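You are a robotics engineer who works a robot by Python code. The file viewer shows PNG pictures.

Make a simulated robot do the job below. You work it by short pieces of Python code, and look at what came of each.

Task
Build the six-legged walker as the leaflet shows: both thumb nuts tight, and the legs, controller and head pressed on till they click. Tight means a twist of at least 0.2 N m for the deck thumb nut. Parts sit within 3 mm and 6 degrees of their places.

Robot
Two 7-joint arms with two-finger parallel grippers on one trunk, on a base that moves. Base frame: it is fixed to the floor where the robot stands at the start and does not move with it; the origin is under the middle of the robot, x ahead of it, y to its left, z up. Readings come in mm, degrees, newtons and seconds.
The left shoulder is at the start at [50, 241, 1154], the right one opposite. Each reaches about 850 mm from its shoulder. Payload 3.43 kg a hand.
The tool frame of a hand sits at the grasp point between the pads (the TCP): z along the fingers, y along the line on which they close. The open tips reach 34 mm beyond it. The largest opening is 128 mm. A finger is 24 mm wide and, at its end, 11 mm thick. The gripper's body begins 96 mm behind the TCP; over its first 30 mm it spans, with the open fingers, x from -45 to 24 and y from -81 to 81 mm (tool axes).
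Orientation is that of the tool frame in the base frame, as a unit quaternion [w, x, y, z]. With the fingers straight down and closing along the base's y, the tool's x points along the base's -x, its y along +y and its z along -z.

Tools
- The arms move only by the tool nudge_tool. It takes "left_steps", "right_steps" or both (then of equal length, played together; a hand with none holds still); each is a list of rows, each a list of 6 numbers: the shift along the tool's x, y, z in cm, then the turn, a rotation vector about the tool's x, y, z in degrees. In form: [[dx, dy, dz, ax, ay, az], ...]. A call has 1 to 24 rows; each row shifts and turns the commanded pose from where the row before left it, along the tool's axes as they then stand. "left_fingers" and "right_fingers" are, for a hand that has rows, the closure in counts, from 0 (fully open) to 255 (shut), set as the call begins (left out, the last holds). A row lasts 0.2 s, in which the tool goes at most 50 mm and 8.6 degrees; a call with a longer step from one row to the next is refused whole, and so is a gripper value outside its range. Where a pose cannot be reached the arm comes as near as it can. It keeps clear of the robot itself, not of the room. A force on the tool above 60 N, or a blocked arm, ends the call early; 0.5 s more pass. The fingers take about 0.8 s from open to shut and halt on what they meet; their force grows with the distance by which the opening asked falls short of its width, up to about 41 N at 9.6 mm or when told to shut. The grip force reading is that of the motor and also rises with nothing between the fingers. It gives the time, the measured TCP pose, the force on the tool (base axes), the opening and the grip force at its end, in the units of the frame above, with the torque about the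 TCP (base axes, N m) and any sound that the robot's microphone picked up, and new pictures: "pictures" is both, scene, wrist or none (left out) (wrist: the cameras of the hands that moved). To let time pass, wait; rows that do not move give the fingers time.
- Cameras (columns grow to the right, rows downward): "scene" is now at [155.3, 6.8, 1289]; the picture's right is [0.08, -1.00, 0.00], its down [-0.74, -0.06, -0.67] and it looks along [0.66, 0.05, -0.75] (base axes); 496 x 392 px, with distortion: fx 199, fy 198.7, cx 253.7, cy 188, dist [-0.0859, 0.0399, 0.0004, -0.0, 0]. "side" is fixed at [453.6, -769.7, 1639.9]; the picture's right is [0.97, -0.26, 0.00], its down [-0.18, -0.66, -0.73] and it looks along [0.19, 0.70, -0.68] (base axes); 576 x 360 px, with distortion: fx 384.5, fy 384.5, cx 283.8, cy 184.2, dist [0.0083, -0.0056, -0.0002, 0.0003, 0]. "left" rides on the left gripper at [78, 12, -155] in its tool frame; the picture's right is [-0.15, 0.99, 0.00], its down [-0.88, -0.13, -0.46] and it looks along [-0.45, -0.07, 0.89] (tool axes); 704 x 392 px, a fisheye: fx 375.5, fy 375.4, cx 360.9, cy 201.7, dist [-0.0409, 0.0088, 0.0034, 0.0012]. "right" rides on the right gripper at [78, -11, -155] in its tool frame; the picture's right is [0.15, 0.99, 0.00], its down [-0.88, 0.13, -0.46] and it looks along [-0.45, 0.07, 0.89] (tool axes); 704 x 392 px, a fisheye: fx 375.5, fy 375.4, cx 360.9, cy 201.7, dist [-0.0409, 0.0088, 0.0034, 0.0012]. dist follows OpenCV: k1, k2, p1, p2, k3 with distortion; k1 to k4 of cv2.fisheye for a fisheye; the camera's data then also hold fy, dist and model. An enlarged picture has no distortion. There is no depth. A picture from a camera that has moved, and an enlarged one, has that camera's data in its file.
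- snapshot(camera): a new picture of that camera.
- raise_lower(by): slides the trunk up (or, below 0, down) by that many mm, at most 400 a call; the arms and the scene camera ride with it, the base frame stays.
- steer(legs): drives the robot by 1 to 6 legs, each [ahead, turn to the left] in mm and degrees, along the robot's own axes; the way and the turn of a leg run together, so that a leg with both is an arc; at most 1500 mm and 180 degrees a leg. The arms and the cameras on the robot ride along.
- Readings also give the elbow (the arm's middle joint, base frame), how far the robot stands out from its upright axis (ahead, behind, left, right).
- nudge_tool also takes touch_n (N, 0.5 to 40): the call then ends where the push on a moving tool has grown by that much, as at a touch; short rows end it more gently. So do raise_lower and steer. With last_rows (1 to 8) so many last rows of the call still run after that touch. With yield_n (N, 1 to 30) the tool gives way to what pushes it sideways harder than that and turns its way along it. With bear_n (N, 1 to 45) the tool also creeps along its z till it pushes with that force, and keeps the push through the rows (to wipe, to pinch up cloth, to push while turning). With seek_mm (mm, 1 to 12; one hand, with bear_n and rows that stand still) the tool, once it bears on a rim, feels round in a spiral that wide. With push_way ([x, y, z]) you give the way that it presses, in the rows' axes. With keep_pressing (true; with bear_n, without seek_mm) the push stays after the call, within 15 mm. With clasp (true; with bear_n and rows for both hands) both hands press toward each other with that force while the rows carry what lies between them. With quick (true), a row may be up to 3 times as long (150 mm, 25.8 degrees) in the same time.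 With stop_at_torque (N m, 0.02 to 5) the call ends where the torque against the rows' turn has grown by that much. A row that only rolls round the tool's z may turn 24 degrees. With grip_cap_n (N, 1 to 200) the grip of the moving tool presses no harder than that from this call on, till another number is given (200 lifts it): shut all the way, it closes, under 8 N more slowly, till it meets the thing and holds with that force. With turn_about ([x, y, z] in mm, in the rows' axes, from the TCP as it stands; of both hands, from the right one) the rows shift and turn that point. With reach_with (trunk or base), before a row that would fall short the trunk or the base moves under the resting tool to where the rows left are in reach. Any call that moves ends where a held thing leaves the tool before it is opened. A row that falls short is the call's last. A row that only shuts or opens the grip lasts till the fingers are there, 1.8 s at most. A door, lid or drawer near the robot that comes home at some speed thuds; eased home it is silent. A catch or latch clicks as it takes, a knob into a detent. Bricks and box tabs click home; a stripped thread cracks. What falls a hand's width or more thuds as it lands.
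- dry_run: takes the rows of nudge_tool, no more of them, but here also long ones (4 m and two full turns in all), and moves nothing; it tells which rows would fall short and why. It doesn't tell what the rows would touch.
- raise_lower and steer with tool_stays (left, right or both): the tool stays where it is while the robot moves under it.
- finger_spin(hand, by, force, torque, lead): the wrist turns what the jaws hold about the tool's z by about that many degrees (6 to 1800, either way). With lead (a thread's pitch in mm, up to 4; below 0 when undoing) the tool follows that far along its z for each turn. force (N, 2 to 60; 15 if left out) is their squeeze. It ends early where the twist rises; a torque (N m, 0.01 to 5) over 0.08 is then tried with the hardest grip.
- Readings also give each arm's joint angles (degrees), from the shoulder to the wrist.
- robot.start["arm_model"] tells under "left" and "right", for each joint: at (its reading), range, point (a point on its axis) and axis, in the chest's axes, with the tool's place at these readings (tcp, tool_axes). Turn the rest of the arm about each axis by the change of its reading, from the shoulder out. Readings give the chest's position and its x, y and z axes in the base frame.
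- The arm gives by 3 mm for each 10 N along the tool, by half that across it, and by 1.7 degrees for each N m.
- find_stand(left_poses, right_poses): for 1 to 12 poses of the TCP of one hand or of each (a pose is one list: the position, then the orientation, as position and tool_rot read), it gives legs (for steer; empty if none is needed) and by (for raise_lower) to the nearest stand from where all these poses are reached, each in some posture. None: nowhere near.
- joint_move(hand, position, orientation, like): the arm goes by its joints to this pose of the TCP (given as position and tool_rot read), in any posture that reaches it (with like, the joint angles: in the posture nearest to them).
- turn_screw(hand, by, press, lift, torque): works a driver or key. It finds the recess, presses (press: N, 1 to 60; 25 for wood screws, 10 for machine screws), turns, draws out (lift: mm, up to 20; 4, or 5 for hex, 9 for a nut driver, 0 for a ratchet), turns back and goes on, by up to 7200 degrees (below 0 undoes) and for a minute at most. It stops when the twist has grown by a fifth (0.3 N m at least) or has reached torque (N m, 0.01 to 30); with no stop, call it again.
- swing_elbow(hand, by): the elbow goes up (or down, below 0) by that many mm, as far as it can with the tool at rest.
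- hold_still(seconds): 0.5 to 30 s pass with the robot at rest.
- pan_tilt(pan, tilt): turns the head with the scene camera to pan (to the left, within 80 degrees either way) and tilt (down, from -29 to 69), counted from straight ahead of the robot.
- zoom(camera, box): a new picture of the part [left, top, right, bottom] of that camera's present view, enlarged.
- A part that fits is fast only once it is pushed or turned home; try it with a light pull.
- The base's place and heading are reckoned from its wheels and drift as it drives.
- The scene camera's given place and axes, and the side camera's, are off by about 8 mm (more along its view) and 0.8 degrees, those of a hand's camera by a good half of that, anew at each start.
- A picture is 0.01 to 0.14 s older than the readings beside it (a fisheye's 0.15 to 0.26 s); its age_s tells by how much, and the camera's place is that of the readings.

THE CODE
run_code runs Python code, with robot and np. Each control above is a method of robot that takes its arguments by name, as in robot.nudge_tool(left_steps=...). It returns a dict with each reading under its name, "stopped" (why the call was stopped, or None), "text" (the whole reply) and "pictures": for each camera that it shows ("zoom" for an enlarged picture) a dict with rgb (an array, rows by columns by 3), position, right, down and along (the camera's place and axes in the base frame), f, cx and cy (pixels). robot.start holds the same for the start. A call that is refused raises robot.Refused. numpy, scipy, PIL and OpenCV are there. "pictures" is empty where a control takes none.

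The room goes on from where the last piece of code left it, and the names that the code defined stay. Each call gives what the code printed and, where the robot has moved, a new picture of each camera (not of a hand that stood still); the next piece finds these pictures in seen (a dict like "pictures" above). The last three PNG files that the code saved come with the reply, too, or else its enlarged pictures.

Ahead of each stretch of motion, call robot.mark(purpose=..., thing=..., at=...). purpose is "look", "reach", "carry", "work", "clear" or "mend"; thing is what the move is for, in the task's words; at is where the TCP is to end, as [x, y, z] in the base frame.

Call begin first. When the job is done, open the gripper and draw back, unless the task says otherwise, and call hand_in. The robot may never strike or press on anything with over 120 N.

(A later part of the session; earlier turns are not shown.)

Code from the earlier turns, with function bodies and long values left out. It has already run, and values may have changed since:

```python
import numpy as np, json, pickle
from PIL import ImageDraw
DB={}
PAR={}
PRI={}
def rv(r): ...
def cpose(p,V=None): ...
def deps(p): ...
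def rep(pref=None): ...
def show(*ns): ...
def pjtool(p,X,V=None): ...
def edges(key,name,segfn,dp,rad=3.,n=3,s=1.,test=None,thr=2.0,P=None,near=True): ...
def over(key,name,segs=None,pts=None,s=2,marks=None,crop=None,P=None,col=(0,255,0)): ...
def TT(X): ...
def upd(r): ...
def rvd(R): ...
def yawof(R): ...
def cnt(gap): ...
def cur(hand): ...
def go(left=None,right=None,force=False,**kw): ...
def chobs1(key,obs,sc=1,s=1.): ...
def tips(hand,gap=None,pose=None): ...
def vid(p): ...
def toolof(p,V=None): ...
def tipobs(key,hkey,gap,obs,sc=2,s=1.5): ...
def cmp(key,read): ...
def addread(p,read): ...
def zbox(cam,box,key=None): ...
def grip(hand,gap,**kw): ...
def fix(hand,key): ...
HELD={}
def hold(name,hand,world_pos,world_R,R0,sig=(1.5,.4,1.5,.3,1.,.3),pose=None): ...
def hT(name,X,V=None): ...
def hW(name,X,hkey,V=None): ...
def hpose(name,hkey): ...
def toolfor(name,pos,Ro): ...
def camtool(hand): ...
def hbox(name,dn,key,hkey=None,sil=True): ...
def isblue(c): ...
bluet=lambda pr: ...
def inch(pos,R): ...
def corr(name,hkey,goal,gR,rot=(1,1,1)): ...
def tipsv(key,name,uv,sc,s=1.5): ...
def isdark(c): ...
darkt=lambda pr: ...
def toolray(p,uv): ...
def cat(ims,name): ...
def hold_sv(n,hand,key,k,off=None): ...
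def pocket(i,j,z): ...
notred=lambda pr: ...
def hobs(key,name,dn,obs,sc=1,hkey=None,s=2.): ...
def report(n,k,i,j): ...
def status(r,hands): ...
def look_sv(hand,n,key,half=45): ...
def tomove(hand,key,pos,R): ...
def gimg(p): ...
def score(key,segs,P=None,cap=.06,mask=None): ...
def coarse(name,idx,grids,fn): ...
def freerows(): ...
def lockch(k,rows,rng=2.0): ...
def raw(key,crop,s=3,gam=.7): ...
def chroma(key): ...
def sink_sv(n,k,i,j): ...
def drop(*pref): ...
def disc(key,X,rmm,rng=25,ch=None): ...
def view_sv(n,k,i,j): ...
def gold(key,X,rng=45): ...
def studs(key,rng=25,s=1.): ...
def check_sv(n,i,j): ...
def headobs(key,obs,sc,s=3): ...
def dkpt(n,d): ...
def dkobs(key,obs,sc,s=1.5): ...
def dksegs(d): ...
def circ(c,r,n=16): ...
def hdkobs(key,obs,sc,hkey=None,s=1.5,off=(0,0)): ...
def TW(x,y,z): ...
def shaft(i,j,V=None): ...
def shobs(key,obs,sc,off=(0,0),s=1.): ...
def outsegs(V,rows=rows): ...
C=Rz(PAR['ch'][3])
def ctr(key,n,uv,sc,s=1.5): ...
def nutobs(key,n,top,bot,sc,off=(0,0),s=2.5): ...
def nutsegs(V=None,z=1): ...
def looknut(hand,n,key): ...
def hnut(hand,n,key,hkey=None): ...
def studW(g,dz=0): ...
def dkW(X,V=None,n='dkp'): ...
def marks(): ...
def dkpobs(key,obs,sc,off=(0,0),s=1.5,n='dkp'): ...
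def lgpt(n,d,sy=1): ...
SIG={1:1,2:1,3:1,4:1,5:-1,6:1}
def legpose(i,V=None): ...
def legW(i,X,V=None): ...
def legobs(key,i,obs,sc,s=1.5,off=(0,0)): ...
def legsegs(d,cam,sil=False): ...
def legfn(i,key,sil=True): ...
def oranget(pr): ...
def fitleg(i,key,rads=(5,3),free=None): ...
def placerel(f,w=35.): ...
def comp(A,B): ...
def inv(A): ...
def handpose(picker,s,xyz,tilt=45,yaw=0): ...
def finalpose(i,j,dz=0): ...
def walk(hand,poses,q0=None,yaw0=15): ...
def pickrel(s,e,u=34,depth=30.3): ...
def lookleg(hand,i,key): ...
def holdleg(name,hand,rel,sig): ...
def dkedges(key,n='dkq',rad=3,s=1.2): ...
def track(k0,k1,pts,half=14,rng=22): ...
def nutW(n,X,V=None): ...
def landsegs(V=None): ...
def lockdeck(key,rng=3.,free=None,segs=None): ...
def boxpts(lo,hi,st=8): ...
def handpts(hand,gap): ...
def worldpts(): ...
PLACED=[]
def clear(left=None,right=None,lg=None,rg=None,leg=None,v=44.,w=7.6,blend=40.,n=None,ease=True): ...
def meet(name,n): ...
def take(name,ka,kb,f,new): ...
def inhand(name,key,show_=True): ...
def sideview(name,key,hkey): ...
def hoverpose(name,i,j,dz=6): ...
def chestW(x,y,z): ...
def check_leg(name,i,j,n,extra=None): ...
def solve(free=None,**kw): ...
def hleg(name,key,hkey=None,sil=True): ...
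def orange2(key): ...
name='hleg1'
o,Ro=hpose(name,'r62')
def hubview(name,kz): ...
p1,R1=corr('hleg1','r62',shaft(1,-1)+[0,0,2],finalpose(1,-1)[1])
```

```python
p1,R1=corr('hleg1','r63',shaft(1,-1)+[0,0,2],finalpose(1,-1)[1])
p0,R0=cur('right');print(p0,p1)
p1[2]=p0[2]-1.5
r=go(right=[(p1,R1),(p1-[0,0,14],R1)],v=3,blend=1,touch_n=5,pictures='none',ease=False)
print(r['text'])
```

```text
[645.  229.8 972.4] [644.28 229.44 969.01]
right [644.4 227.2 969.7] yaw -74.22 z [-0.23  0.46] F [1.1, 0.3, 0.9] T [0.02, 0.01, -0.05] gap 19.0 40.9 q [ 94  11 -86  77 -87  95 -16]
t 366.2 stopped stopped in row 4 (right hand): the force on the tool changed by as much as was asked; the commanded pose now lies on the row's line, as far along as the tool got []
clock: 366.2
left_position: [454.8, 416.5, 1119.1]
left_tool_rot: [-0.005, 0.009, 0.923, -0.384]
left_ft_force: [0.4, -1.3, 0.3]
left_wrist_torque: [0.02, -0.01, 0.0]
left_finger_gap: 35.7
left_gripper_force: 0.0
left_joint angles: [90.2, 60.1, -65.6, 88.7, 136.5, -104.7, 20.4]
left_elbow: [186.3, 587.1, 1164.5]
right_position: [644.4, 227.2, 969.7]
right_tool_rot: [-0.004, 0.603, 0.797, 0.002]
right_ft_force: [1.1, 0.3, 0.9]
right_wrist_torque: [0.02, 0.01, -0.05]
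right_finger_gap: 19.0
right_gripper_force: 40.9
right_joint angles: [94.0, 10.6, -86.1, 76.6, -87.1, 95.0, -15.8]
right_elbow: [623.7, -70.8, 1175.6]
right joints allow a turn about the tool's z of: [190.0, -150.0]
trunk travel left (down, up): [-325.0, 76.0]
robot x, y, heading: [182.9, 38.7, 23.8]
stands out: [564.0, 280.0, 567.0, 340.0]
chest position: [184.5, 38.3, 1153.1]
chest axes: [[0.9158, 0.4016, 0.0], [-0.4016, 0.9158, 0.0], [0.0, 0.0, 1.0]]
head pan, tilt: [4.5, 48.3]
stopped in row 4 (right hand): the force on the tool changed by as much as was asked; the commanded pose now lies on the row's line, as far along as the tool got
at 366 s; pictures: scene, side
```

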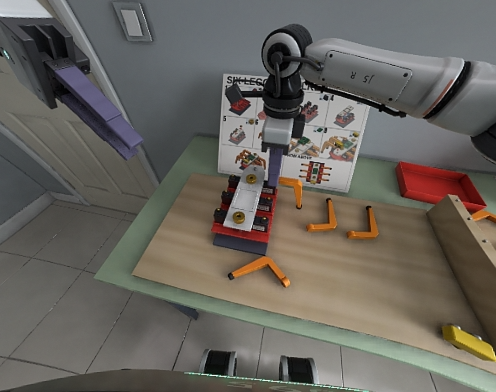

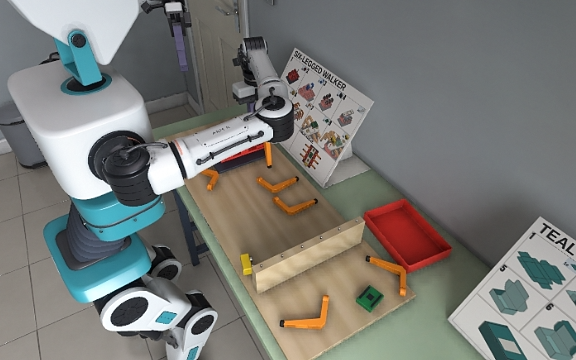

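```python
k=check_leg('hleg1',1,-1,64)
```

```text
lock (np.float64(0.5757570574404591), (np.float64(-0.25), np.float64(0.0))) (np.float64(0.7557873666040881), (np.float64(0.75), np.float64(0.5)))
(np.float64(0.6323329903375259), (np.float64(0.0), np.float64(0.0)))
hleg1_r64zC 34 rms 0.44 max 1.8 | 
hleg1 [ 1.72 -0.19 35.66 -0.3  -0.32  0.69] +- [0.19 0.08 0.45 0.37 0.24 0.16]
read_v82_right 6 rms 0.83 max 1.9 | land_r64 65 rms 0.63 max 1.7 | land_s64 68 rms 0.69 max 1.7 | hleg1_r64zC 34 rms 0.47 max 1.7 | hleg1_s64C 18 rms 0.48 max 0.9 | 
hleg1 [ 1.53 -0.18 36.15 -0.14 -0.38  0.76] +- [0.12 0.08 0.28 0.36 0.16 0.16]
hub-shaft a,b,z [-0.98 -0.46  0.67] rot [ 0.13 -0.02 -0.03]
at 366 s; pictures: a.png
```

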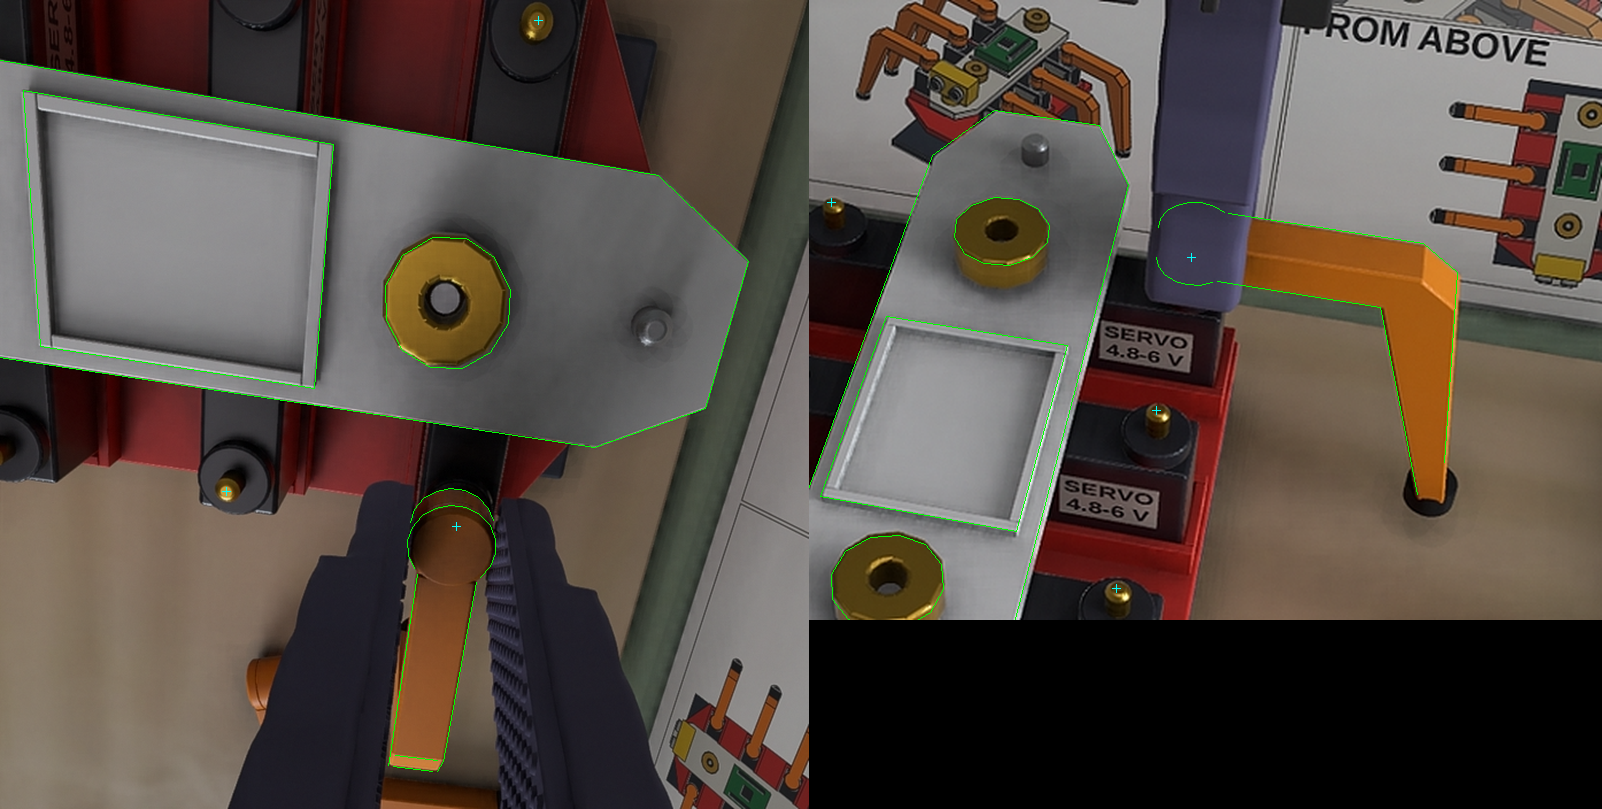

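```python
robot.mark(purpose='work',thing='leg',at=(cur('right')[0]-[0,0,9]).tolist())
p0,R0=cur('right');d=C@np.array([0.9,0.4,0.])
dt=R0.T@d/10
r=robot.nudge_tool(right_steps=[[*dt,0,0,0]],pictures='none');upd(r);status(r,['right'])
r=robot.nudge_tool(right_steps=[[0.]*6]*3,bear_n=20,seek_mm=2.5,pictures='none');upd(r);status(r,['right'])
```

```text
right [644.7 227.5 969.5] yaw -74.15 z [-0.21  0.3 ] F [0.5, 0.7, 0.4] T [0.02, 0.0, -0.02] gap 19.0 40.9 q [ 94  10 -86  76 -87  95 -16]
t 366.6 stopped None []
right [645.7 228.9 961.4] yaw -74.31 z [0.55 0.16] F [-1.3, -1.4, 2.7] T [-0.03, 0.1, 0.02] gap 19.0 41.3 q [ 93  10 -87  76 -88  94 -16]
t 368.8 stopped stopped in row 3 (right hand): it sank and bears again, or is held from two sides; the commanded pose is now the measured one ['the right tool went since the first touch: [-0.3, 0.6, -0.7]', 'heard: snap']
at 369 s; pictures: scene, right, side
```

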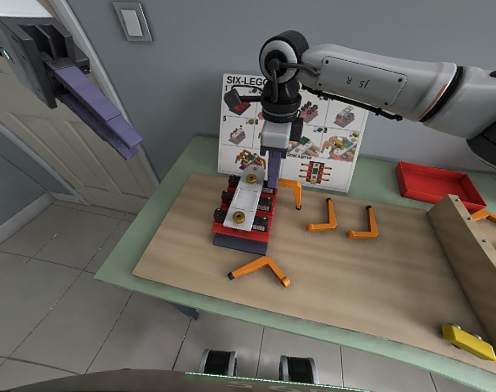

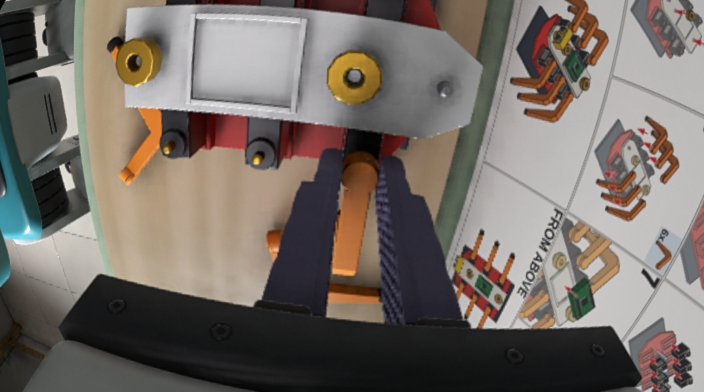

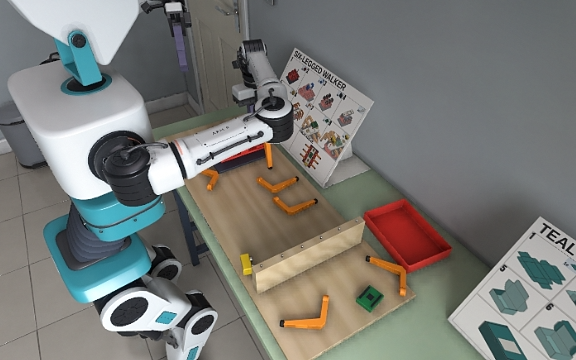

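```python
k=check_leg('hleg1',1,-1,65)
r=robot.nudge_tool(right_steps=[[0,0,-.12,0,0,0]]*2,touch_n=3,pictures='none');upd(r);status(r,['right'])
```

```text
lock (np.float64(0.5623637067961303), (np.float64(-0.5), np.float64(0.25))) (np.float64(0.7571959163158725), (np.float64(0.75), np.float64(0.5)))
(np.float64(0.6729042496981703), (np.float64(0.0), np.float64(0.0)))
hleg1_r65zC 40 rms 0.44 max 1.7 | 
hleg1 [ 1.57 -0.22 36.06 -0.13 -0.58  0.68] +- [0.18 0.07 0.42 0.36 0.23 0.15]
read_v84_right 6 rms 0.87 max 1.6 | land_r65 68 rms 0.62 max 1.3 | land_s65 68 rms 0.66 max 1.6 | hleg1_r65zC 40 rms 0.51 max 1.7 | hleg1_s65C 18 rms 0.67 max 1.1 | 
hleg1 [ 1.51 -0.23 36.22  0.04 -0.45  0.75] +- [0.12 0.07 0.27 0.35 0.16 0.15]
hub-shaft a,b,z [ 0.54  0.21 -7.07] rot [-0.38 -0.48 -0.14]
right [645.8 229.  961.4] yaw -74.31 z [0.48 0.07] F [-1.4, -0.7, 0.9] T [0.0, 0.02, 0.01] gap 19.0 41.3 q [ 94  10 -87  76 -88  94 -16]
t 369.4 stopped None []
at 369 s; pictures: scene, side, a.png
```

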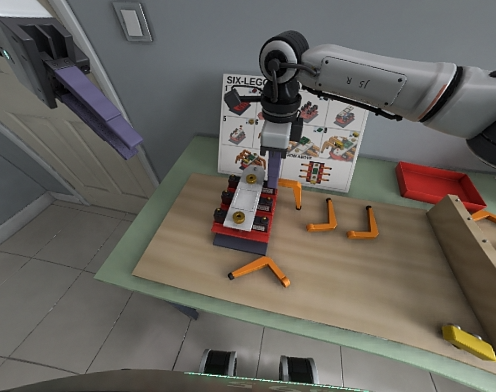

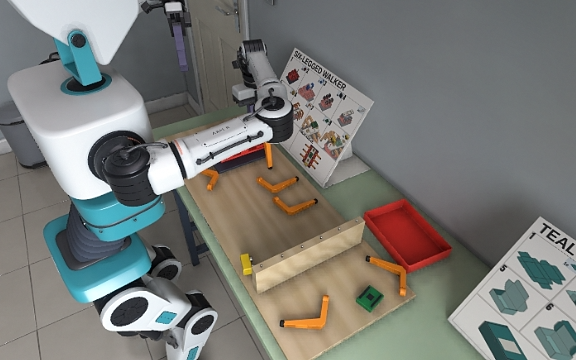

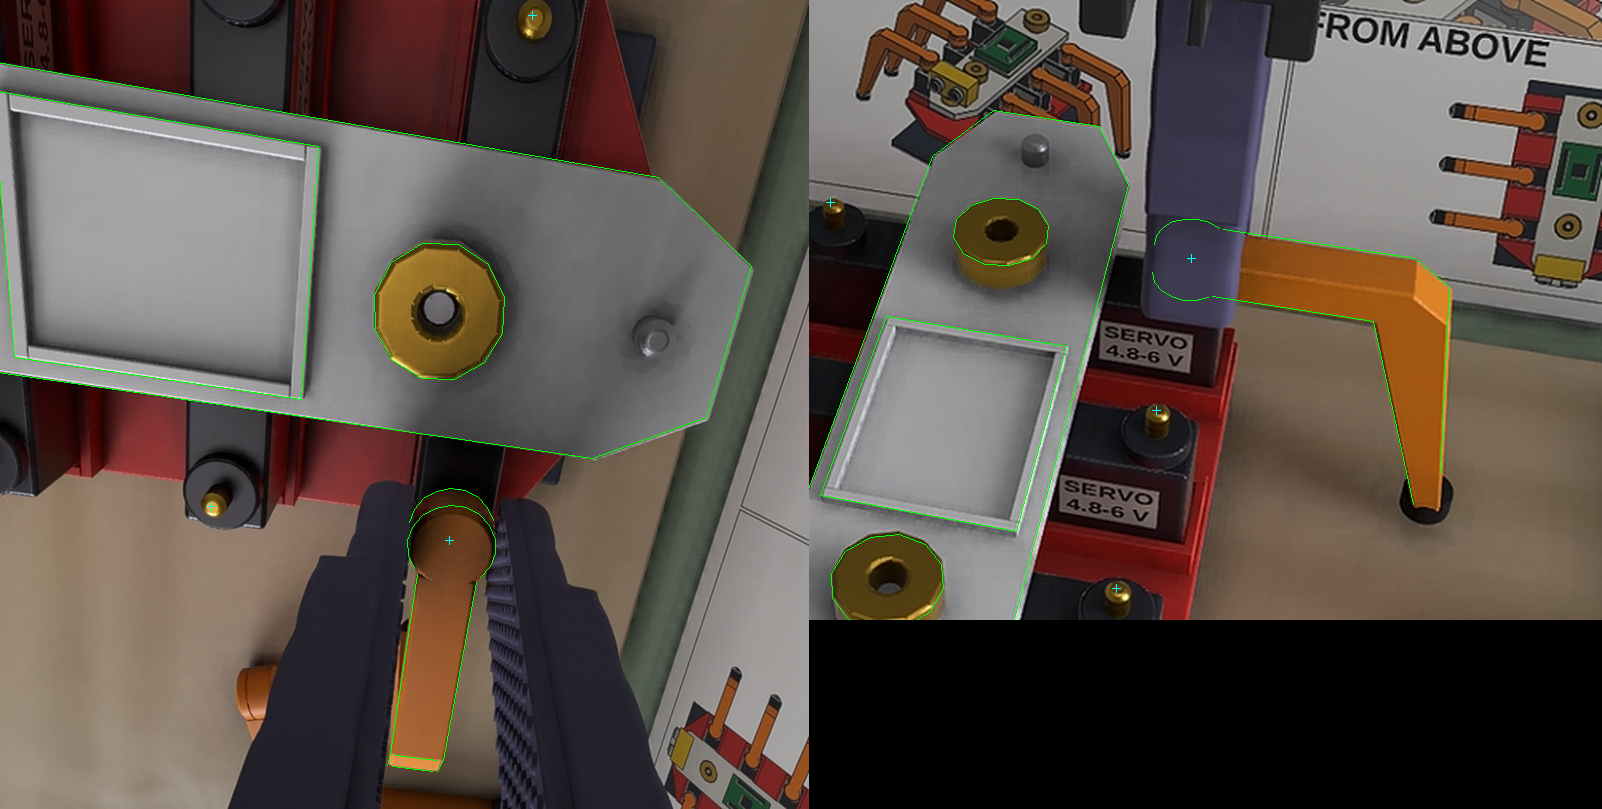

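```python
r=robot.nudge_tool(right_steps=[[0,0,-.1,0,0,0]]*2+[[0.]*6]*2,touch_n=4,pictures='none');upd(r);status(r,['right'])
```

```text
right [645.8 229.  961.4] yaw -74.15 z [ 0.5  -0.09] F [-2.4, -1.1, -0.4] T [-0.02, 0.02, 0.03] gap 19.0 40.8 q [ 94  10 -87  76 -88  94 -16]
t 370.4 stopped None []
at 370 s; pictures: scene, side
```

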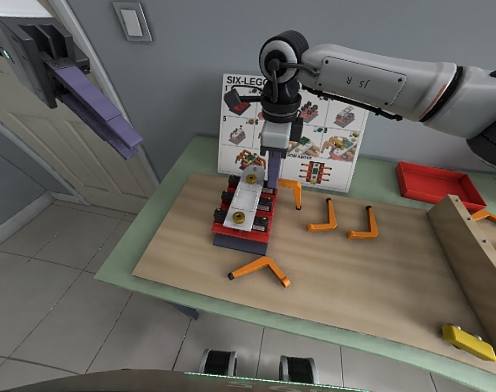

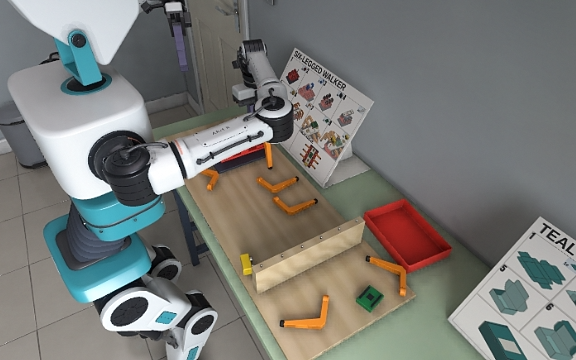

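```python
r=robot.nudge_tool(right_steps=[[0,0,-.1,0,0,0]]*3+[[0.]*6]*2,touch_n=4,pictures='none');upd(r);status(r,['right'])
```

```text
right [645.8 229.  961.4] yaw -74.06 z [0.64 0.09] F [-1.5, 0.8, -0.4] T [0.0, 0.09, -0.04] gap 19.0 41.1 q [ 93  10 -87  77 -88  94 -16]
t 371.6 stopped stopped in row 3 (right hand): the force on the tool changed by as much as was asked; the commanded pose now lies on the row's line, as far along as the tool got []
at 372 s; pictures: scene, side
```

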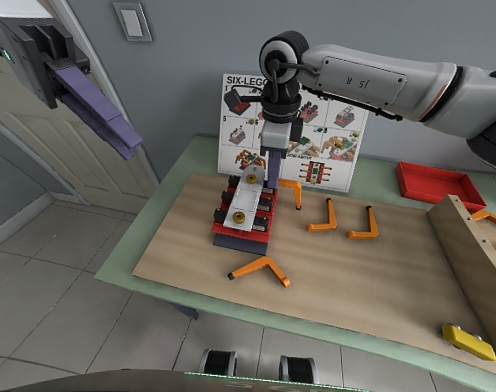

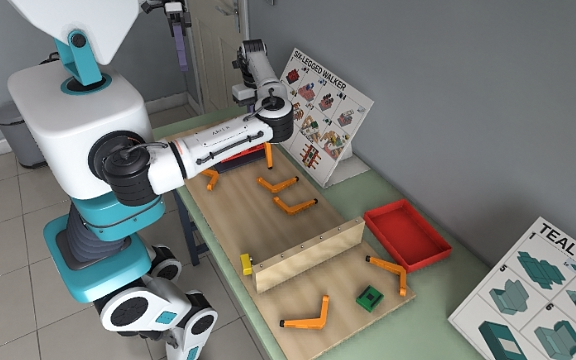

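```python
print(SIG,PLACED)
for i,e in((2,1),(3,-1),(4,-1),(5,-1),(6,1)):
    p,R=comp(legpose(i),pickrel(SIG[i],e));print(i,p,yawof(R),R[:,2])
```

```text
{1: 1, 2: 1, 3: 1, 4: 1, 5: -1, 6: 1} []
2 [484.57 147.48 869.27] -117.05139221215934 [-0.02 -0.04 -1.  ]
3 [637.9   77.26 869.27] -58.42496181667771 [-0.02  0.04 -1.  ]
4 [661.94 -21.77 869.27] -64.52384731798288 [-0.01  0.04 -1.  ]
5 [ 660.48 -366.37  869.27] -116.80182175896631 [ 0.01  0.04 -1.  ]
6 [ 874.48 -332.56  869.27] -119.77208313460729 [-0.03 -0.03 -1.  ]
at 372 s; pictures: none, as the robot has not moved
```

```python
PLACED.append((1,-1))
p0,R0=cur('right');pk,Rk=comp(legpose(2),pickrel(1,1));hv=pk-16*Rk[:,2]
WR=[(p0+[0,0,38],R0),(np.r_[hv[:2],0]*.8+np.r_[p0[:2],0]*.2+[0,0,p0[2]+34],Rk),(hv+[0,0,55],Rk),(hv,Rk)]
clear(right=WR,rg=30,v=36,blend=30);go(right=WR,v=36,blend=30,dry=True)
```

```text
hands [116, 116, 113, 108, 105, 103, 104, 108, 106, 104, 103, 105, 107]
L-world [180, 180, 180, 180, 180, 180, 180, 180, 180, 180, 180, 180, 180]
R-world [4, 21, 27, 27, 28, 29, 30, 33, 30, 35, 31, 30, 30]
board [104, 127, 134, 133, 132, 132, 131, 129, 111, 84, 53, 28, 20]
13 rows every row is in reach
right sim [ 100.06   15.2  -105.53  115.41  -84.21   75.28   58.54] 0.003588092443522271
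at 372 s; pictures: scene, side
```

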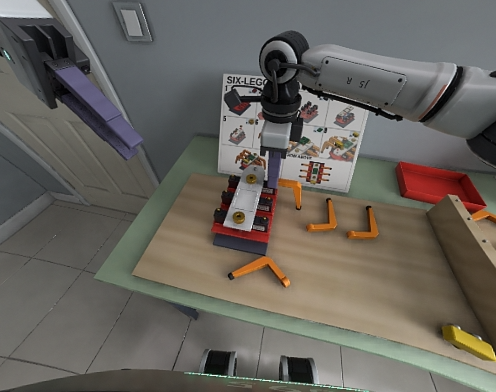

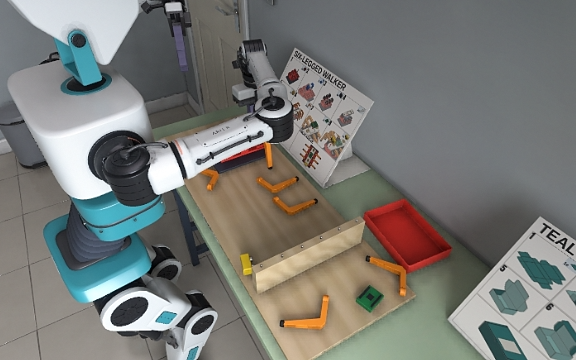

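```python
robot.mark(purpose='clear',thing='leg',at=(p0+[0,0,38]).tolist())
grip('right',29,pictures='none')
robot.mark(purpose='reach',thing='leg',at=pk.tolist())
r=go(right=WR,v=36,blend=30)
cat([lookleg('right',2,'r66')],'a.png')
```

```text
right [647.5 229.3 961.4] yaw -74.15 z [ 0.57 -0.  ] F [-0.3, -0.2, 0.4] T [0.02, 0.0, -0.01] gap 29.0 0.0 q [ 94  10 -87  76 -88  94 -16]
t 372.4 stopped None []
right [482.5 147.8 884.9] yaw -117.06 z [-1.28 -1.86] F [-0.2, 0.5, -0.1] T [0.02, -0.02, -0.05] gap 29.0 0.0 q [ 88  17 -94 116 -92  88  60]
t 375.4 stopped None []
(np.float64(0.5575650353714854), (np.float64(-1.7763568394002505e-15), np.float64(-0.3000000000000016)))
read_v86_right 6 rms 0.57 max 0.9 | leg2e_r66C 15 rms 0.52 max 1.0 | 
tool in leg [32.82 45.44  4.03]
at 375 s; pictures: scene, right, side, a.png
```

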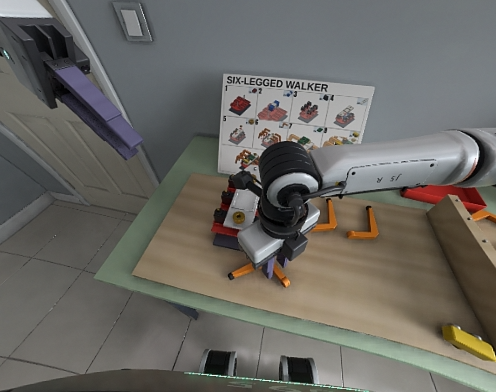

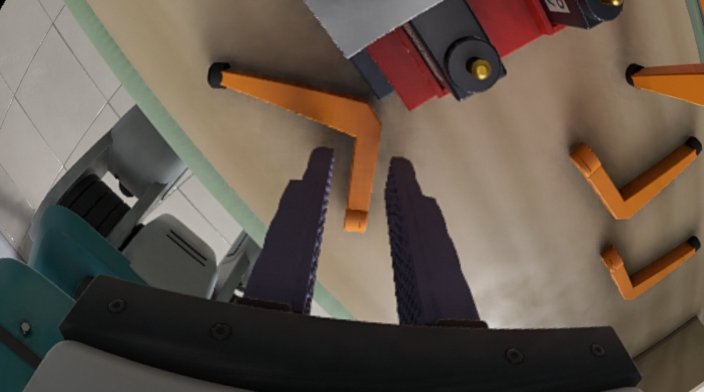

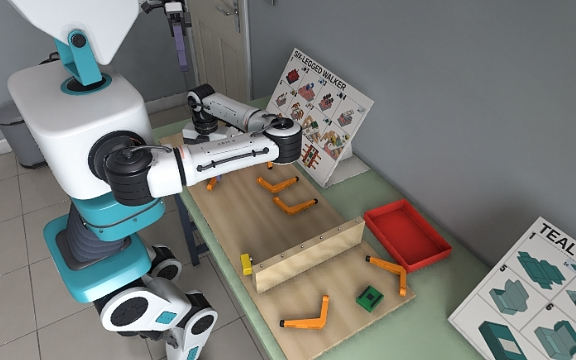

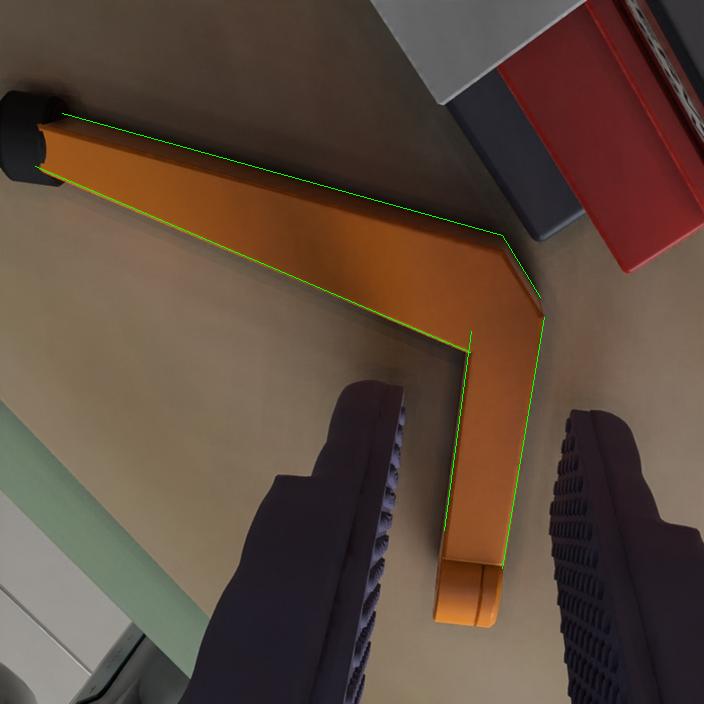

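```python
def pickleg(i,e,key):
    s=SIG[i];tg=tomove('right',key,*comp(legpose(i),pickrel(s,e)))
    robot.mark(purpose='reach',thing='leg',at=tg[0].tolist())
    go(right=[tg],v=12,pictures='none');grip('right',0)
    holdleg('pleg%d'%i,'right',pickrel(s,e),(1.5,.3,1.5,.6,1.5,.5))
pickleg(2,1,'r66')
H2=handpose('right',1,[410,-10,1060],45,-25)
def passplan(i,e,H,f,lift=60,mid=None):
    p0,R0=cur('right');hr=comp(H,pickrel(SIG[i],e));tl=comp(H,placerel(f,36));pre=(tl[0]-45*tl[1][:,2],tl[1])
    WR=[(p0+[0,0,lift],R0)]+(mid or [])+[hr]
    return WR,[pre]
WR,WL=passplan(2,1,H2,1,110);print(WR[-1][0],WL[-1][0],cur('left')[0])
clear(WL,WR,leg='pleg2',v=32,blend=40);go(WL,WR,v=32,blend=40,dry=True)
```

```text
right [485.1 148.  870.3] yaw -117.07 z [-1.18 -1.8 ] F [-0.5, 0.2, 0.0] T [0.03, -0.04, 0.04] gap 29.0 0.2 q [ 86  17 -96 115 -94  86  59]
t 376.5 stopped None []
right [485.1 148.1 870.2] yaw -117.07 z [-1.18 -1.8 ] F [-0.7, 0.0, 0.7] T [0.0, 0.0, -0.01] gap 12.0 41.4 q [ 86  17 -96 115 -94  86  59]
t 377.2 stopped None []
[ 529.32  178.21 1085.74] [ 564.87  251.87 1117.28] [ 454.9  416.5 1119.1]
hands [108, 95, 85, 76, 65, 61, 62, 68, 74, 81, 93, 102, 95, 92, 87, 75, 65, 56, 47, 35, 27, 25]
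L-world [179, 175, 170, 165, 160, 156, 152, 149, 146, 144, 141, 138, 136, 134, 133, 132, 132, 132, 132, 132, 132, 132]
R-world [11, 11, 12, 28, 29, 29, 31, 34, 39, 45, 52, 58, 64, 68, 73, 77, 80, 83, 86, 88, 89, 89]
board [7, 31, 62, 93, 111, 117, 121, 126, 131, 134, 138, 140, 143, 145, 148, 150, 152, 155, 157, 160, 162, 163]
22 rows every row is in reach
left sim [ 90.53  33.59 -66.46  85.5  127.64 -89.63  35.24] 0.0010116782413893376
right sim [103.59  47.68 -81.52 132.56 -89.02  55.7  -63.67] 0.0019530397191558373
at 377 s; pictures: scene, right, side
```

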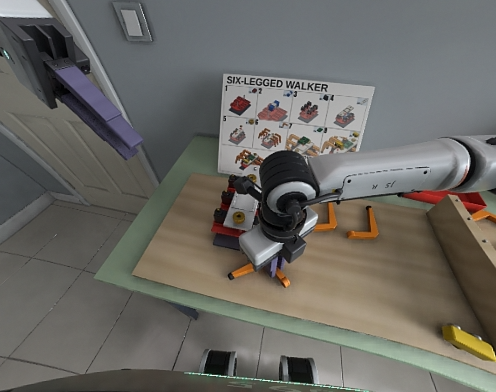

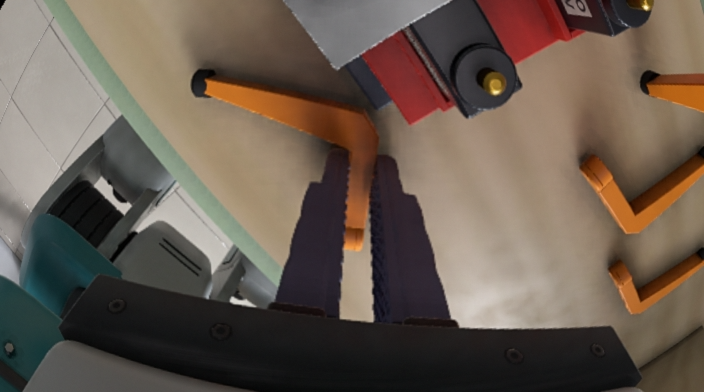

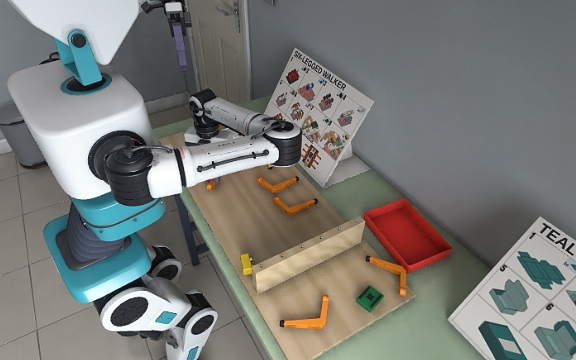

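```python
WR[0]=(WR[0][0]+C@np.array([-10,-4,0.]),WR[0][1])
robot.mark(purpose='carry',thing='leg',at=WR[-1][0].tolist())
r=go(WL,WR,v=32,blend=40)
ka,kb=meet('pleg2',67)
```

```text
left [ 565.7  250.6 1120.1] yaw -1.17 z [ -0.92 -40.52] F [-0.5, 0.2, 0.2] T [-0.01, 0.0, 0.04] gap 35.7 0.0 q [ 93  34 -70  85 130 -88  34]
right [ 530.5  177.5 1086.1] yaw -1.21 z [ 0.59 40.45] F [0.7, -0.2, -0.3] T [-0.02, -0.01, -0.01] gap 11.5 41.3 q [ 91  45 -68 132 -92  65 -64]
t 382.1 stopped None []
(np.float64(0.44672135477148556), (np.float64(-0.8000000000000007), np.float64(-8.881784197001252e-16)))
read_v87_right 6 rms 0.50 max 1.1 | read_v88_left 6 rms 0.44 max 0.9 | pleg2_r67aC 13 rms 0.70 max 1.0 | pleg2_l67bC 33 rms 0.34 max 1.1 | pleg2_s67mC 13 rms 0.53 max 1.3 | 
pleg2 [-34.99  -5.57  29.37   0.21  -0.38  -0.51] +- [0.27 0.13 0.53 0.4  0.14 0.22]
taker in leg [ 0.68  2.18 81.76] axis [ 0.01 -0.   -1.  ] x [1.   0.   0.01]
at 382 s; pictures: scene, right, left, side, a.png
```

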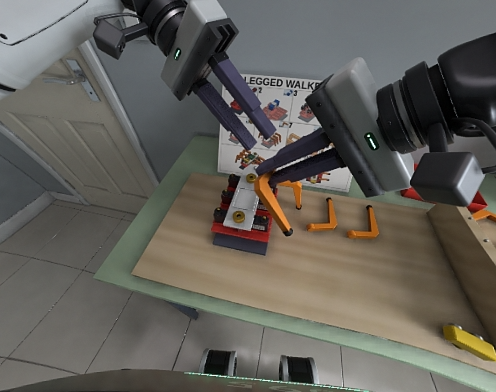

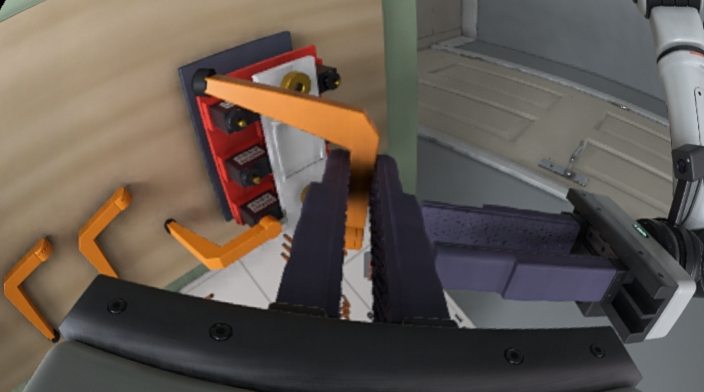

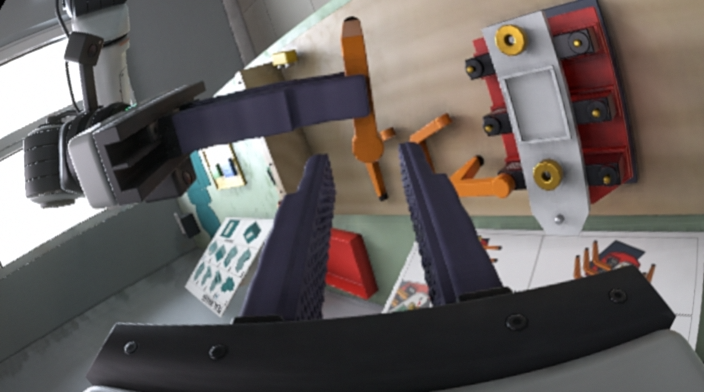

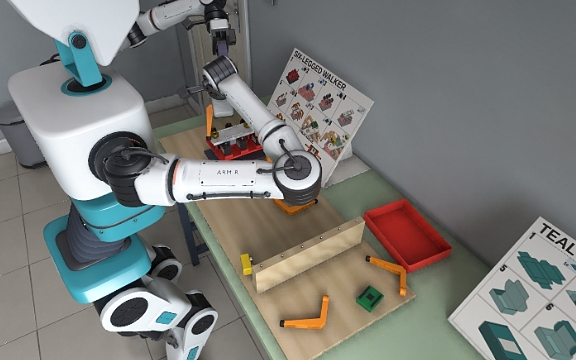

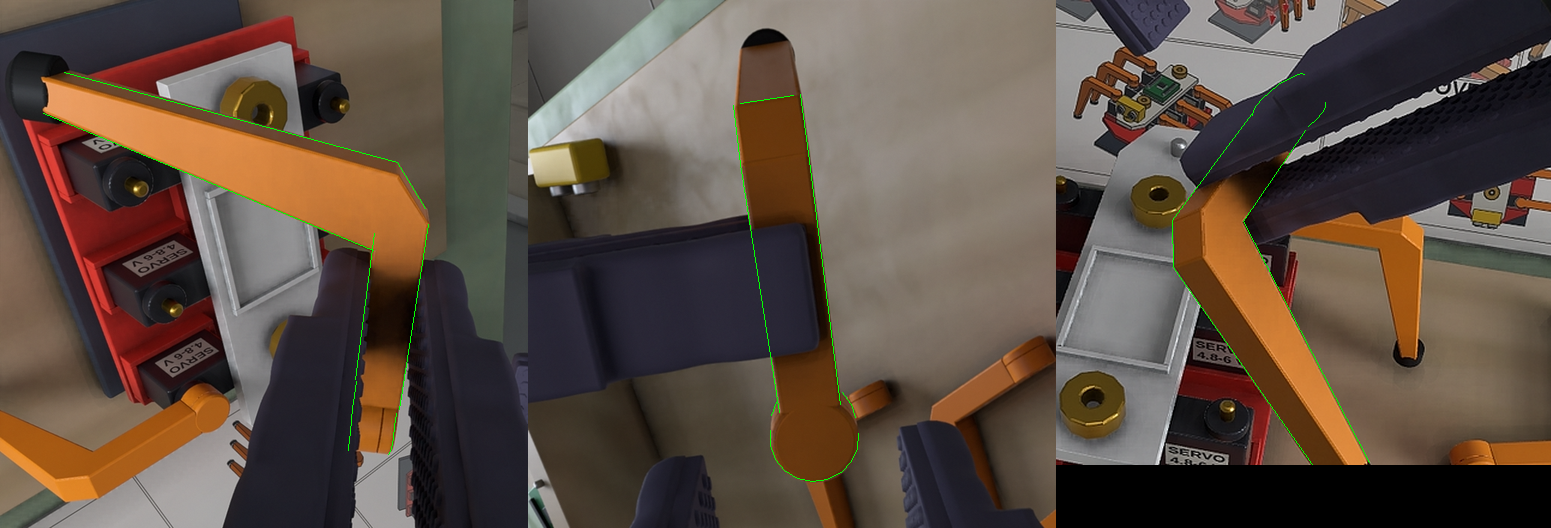

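```python
take('pleg2',ka,kb,1,'hleg2')
cat([inhand('hleg2','l68z')],'a.png')
def afterplan(name,i,j,nxt):
    pl,Rl=cur('left');pr,Rr=cur('right');hv=hoverpose(name,i,j,5)
    WL=[(pl+15*Rr[:,2],Rl),(hv[0]+[0,0,85],hv[1]),hv]
    WR=[(pr-55*Rr[:,2],Rr)]+nxt
    return WL,WR
pk,Rk=comp(legpose(3),pickrel(1,-1));hv=pk-16*Rk[:,2]
WL,WR=afterplan('hleg2',1,1,[(hv+[0,0,95],Rk),(hv,Rk)])
print(WL[-1][0],yawof(WL[-1][1]))
clear(WL,WR,leg='hleg2',v=32,blend=30);go(WL,WR,v=32,blend=30,dry=True)
```

```text
left [ 567.4  218.6 1084.9] yaw -1.16 z [ -0.49 -40.71] F [-0.1, 0.1, -0.5] T [-0.01, 0.0, 0.0] gap 35.7 0.1 q [ 90  33 -72  90 127 -82  36]
t 383.4 stopped None []
left [ 567.5  218.8 1084.8] yaw -1.16 z [ -0.49 -40.71] F [-0.5, 0.5, 0.2] T [0.02, 0.04, -0.01] gap 19.0 41.0 q [ 90  33 -72  90 127 -82  36]
t 384.2 stopped None []
holder F [-0.1, 0.2, 0.5]
right [ 530.5  177.3 1086.1] yaw -1.21 z [ 0.59 40.38] F [-0.4, 0.3, 0.2] T [0.03, 0.01, 0.03] gap 35.9 0.0 q [ 92  45 -68 132 -92  65 -64]
t 385.0 stopped None []
left [ 567.4  218.5 1084.9] yaw -1.16 z [ -0.49 -40.71] F [0.0, 0.4, 0.0] T [0.04, -0.01, 0.01] gap 19.0 41.0 q [ 90  33 -72  90 127 -82  36]
t None stopped None ['']
(np.float64(0.47040375253746103), (np.float64(0.75), np.float64(0.0)))
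hleg2_l68zC 22 rms 0.61 max 1.9 | 
hleg2 [ 0.77  0.15 35.66 -0.1  -0.14  0.04] +- [0.13 0.13 0.31 0.47 0.98 0.14]
[617.99 326.73 972.59] -74.90947214405195
hands [7, 27, 54, 60, 63, 71, 84, 86, 96, 101, 84, 81, 89, 91, 91, 91, 91]
L-world [81, 65, 43, 23, 13, 7, 3, 8, 6, 17, 33, 48, 60, 57, 29, 10, 5]
R-world [114, 134, 151, 144, 134, 127, 122, 105, 88, 75, 62, 56, 57, 54, 50, 47, 46]
board [157, 147, 138, 130, 123, 117, 112, 108, 105, 103, 103, 104, 104, 79, 49, 27, 20]
17 rows every row is in reach
left sim [102.98  21.16 -98.63  80.89 102.55 -88.33 -39.98] 0.003166281969607436
right sim [ 92.62  40.21 -98.62 108.21 -89.31  80.53 -30.16] 0.0009093237836969207
at 385 s; pictures: scene, right, left, side, a.png
```

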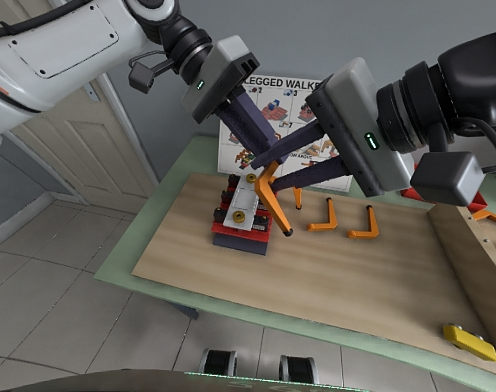

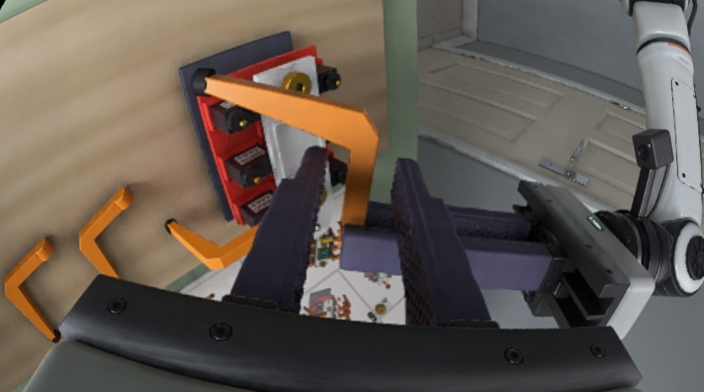

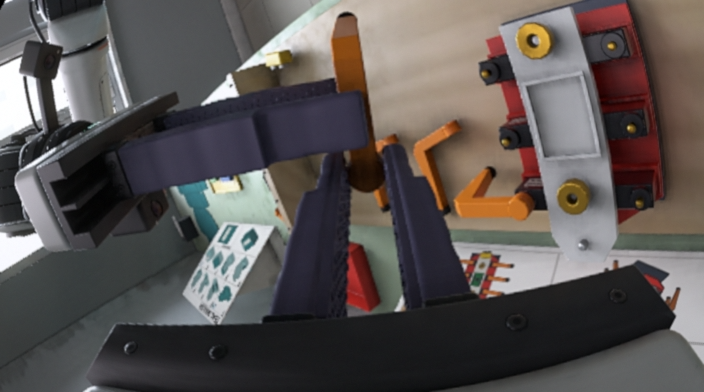

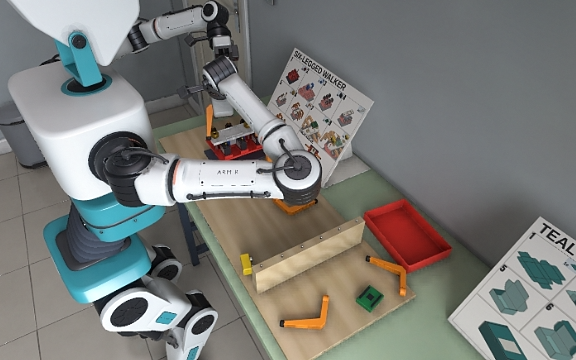

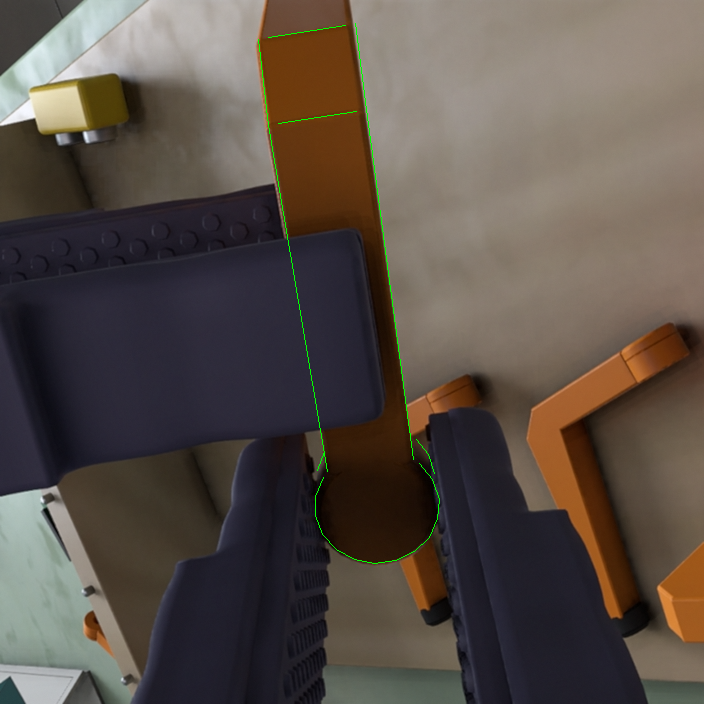

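```python
def afterplan(name,i,j,nxt,up=120):
    pl,Rl=cur('left');pr,Rr=cur('right');hv=hoverpose(name,i,j,5)
    WL=[(pl+15*Rr[:,2],Rl),(hv[0]+[0,0,up],hv[1]),hv]
    WR=[(pr-55*Rr[:,2],Rr)]+nxt
    return WL,WR
WL,WR=afterplan('hleg2',1,1,[(hv+[0,0,95],Rk),(hv,Rk)])
clear(WL,WR,leg='hleg2',v=32,blend=30,rg=30);go(WL,WR,v=32,blend=30,dry=True)
print(TT(WL[-1][0]),TT(WL[-1][0]+WL[-1][1]@np.array([118,40,-170])),TT(WL[-1][0]+WL[-1][1]@np.array([0,81,-120])),TT(WL[-1][0]+WL[-1][1]@np.array([0,-81,-120])))
```

```text
hands [7, 25, 52, 58, 59, 69, 82, 89, 98, 112, 99, 91, 92, 92, 91, 91, 91, 91]
L-world [81, 65, 45, 29, 23, 20, 19, 26, 27, 36, 48, 61, 73, 66, 57, 29, 10, 5]
R-world [113, 132, 151, 145, 137, 129, 124, 113, 96, 82, 70, 60, 56, 57, 54, 50, 47, 46]
board [157, 148, 142, 137, 133, 130, 128, 127, 127, 129, 131, 133, 121, 103, 75, 48, 27, 20]
18 rows every row is in reach
left sim [ 104.06   20.99 -100.26   80.89  103.77  -87.3   -40.22] 0.0038752061945085334
right sim [ 92.84  40.18 -98.88 108.21 -89.19  80.36 -30.16] 0.0008912114491683446
[[681.5  155.65 972.59]] [[ 721.6   273.3  1142.81]] [[ 762.7   155.49 1092.46]] [[ 600.7   155.23 1092.73]]
at 385 s; pictures: scene, side
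```

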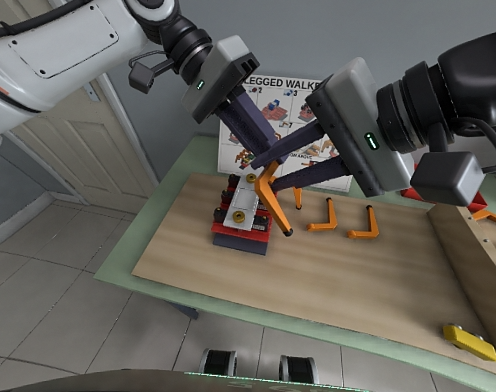

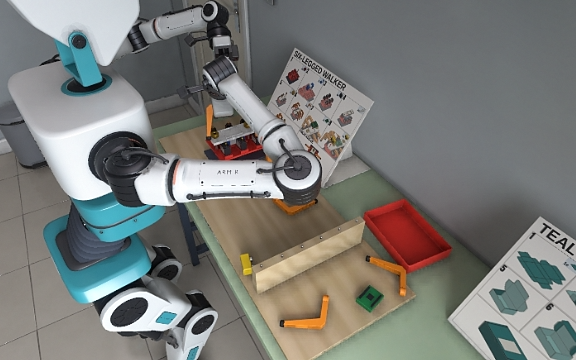

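```python
robot.mark(purpose='carry',thing='leg',at=(WL[-1][0]-[0,0,13]).tolist())
r=go(WL,WR,v=32,blend=30,rg=30)
im3=lookleg('right',3,'r69');im3.save('b.png')
k=check_leg('hleg2',1,1,70)
```

```text
left [616.8 327.8 971.7] yaw -74.89 z [-0.18  0.14] F [0.2, -0.9, 0.3] T [-0.01, -0.03, -0.02] gap 19.0 41.1 q [ 97  22 -91  82  96 -93 -39]
right [639.7  79.8 884.6] yaw -58.30 z [-0.93  2.09] F [0.0, 0.3, -0.1] T [0.01, -0.02, 0.01] gap 29.7 0.1 q [ 86  40 -91 108 -94  85 -30]
t 389.1 stopped None []
(np.float64(0.3883568264904008), (np.float64(-1.7763568394002505e-15), np.float64(-0.9000000000000012)))
read_v91_right 6 rms 0.85 max 1.7 | leg3e_r69C 13 rms 0.62 max 1.1 | 
tool in leg [32.11 44.71  3.74]
lock (np.float64(0.4270834696155203), (np.float64(0.0), np.float64(0.75))) (np.float64(0.6378130360954933), (np.float64(0.0), np.float64(0.25)))
(np.float64(0.4646971392185975), (np.float64(0.0), np.float64(-0.5)))
hleg2_l70zC 29 rms 0.44 max 1.4 | 
hleg2 [ 0.77  0.1  35.72 -0.06 -0.04 -0.27] +- [0.11 0.1  0.28 0.37 0.68 0.12]
read_v92_left 6 rms 0.68 max 1.4 | land_l70 57 rms 0.62 max 1.6 | land_s70 56 rms 0.59 max 1.7 | hleg2_l70zC 29 rms 0.43 max 1.3 | hleg2_s70C 16 rms 0.41 max 0.6 | 
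hleg2 [ 0.79  0.08 35.78  0.05  0.32 -0.26] +- [0.08 0.1  0.25 0.35 0.31 0.11]
hub-shaft a,b,z [-0.95  0.65  4.06] rot [0.45 0.2  0.28]
at 389 s; pictures: scene, right, left, side, b.png, a.png
```

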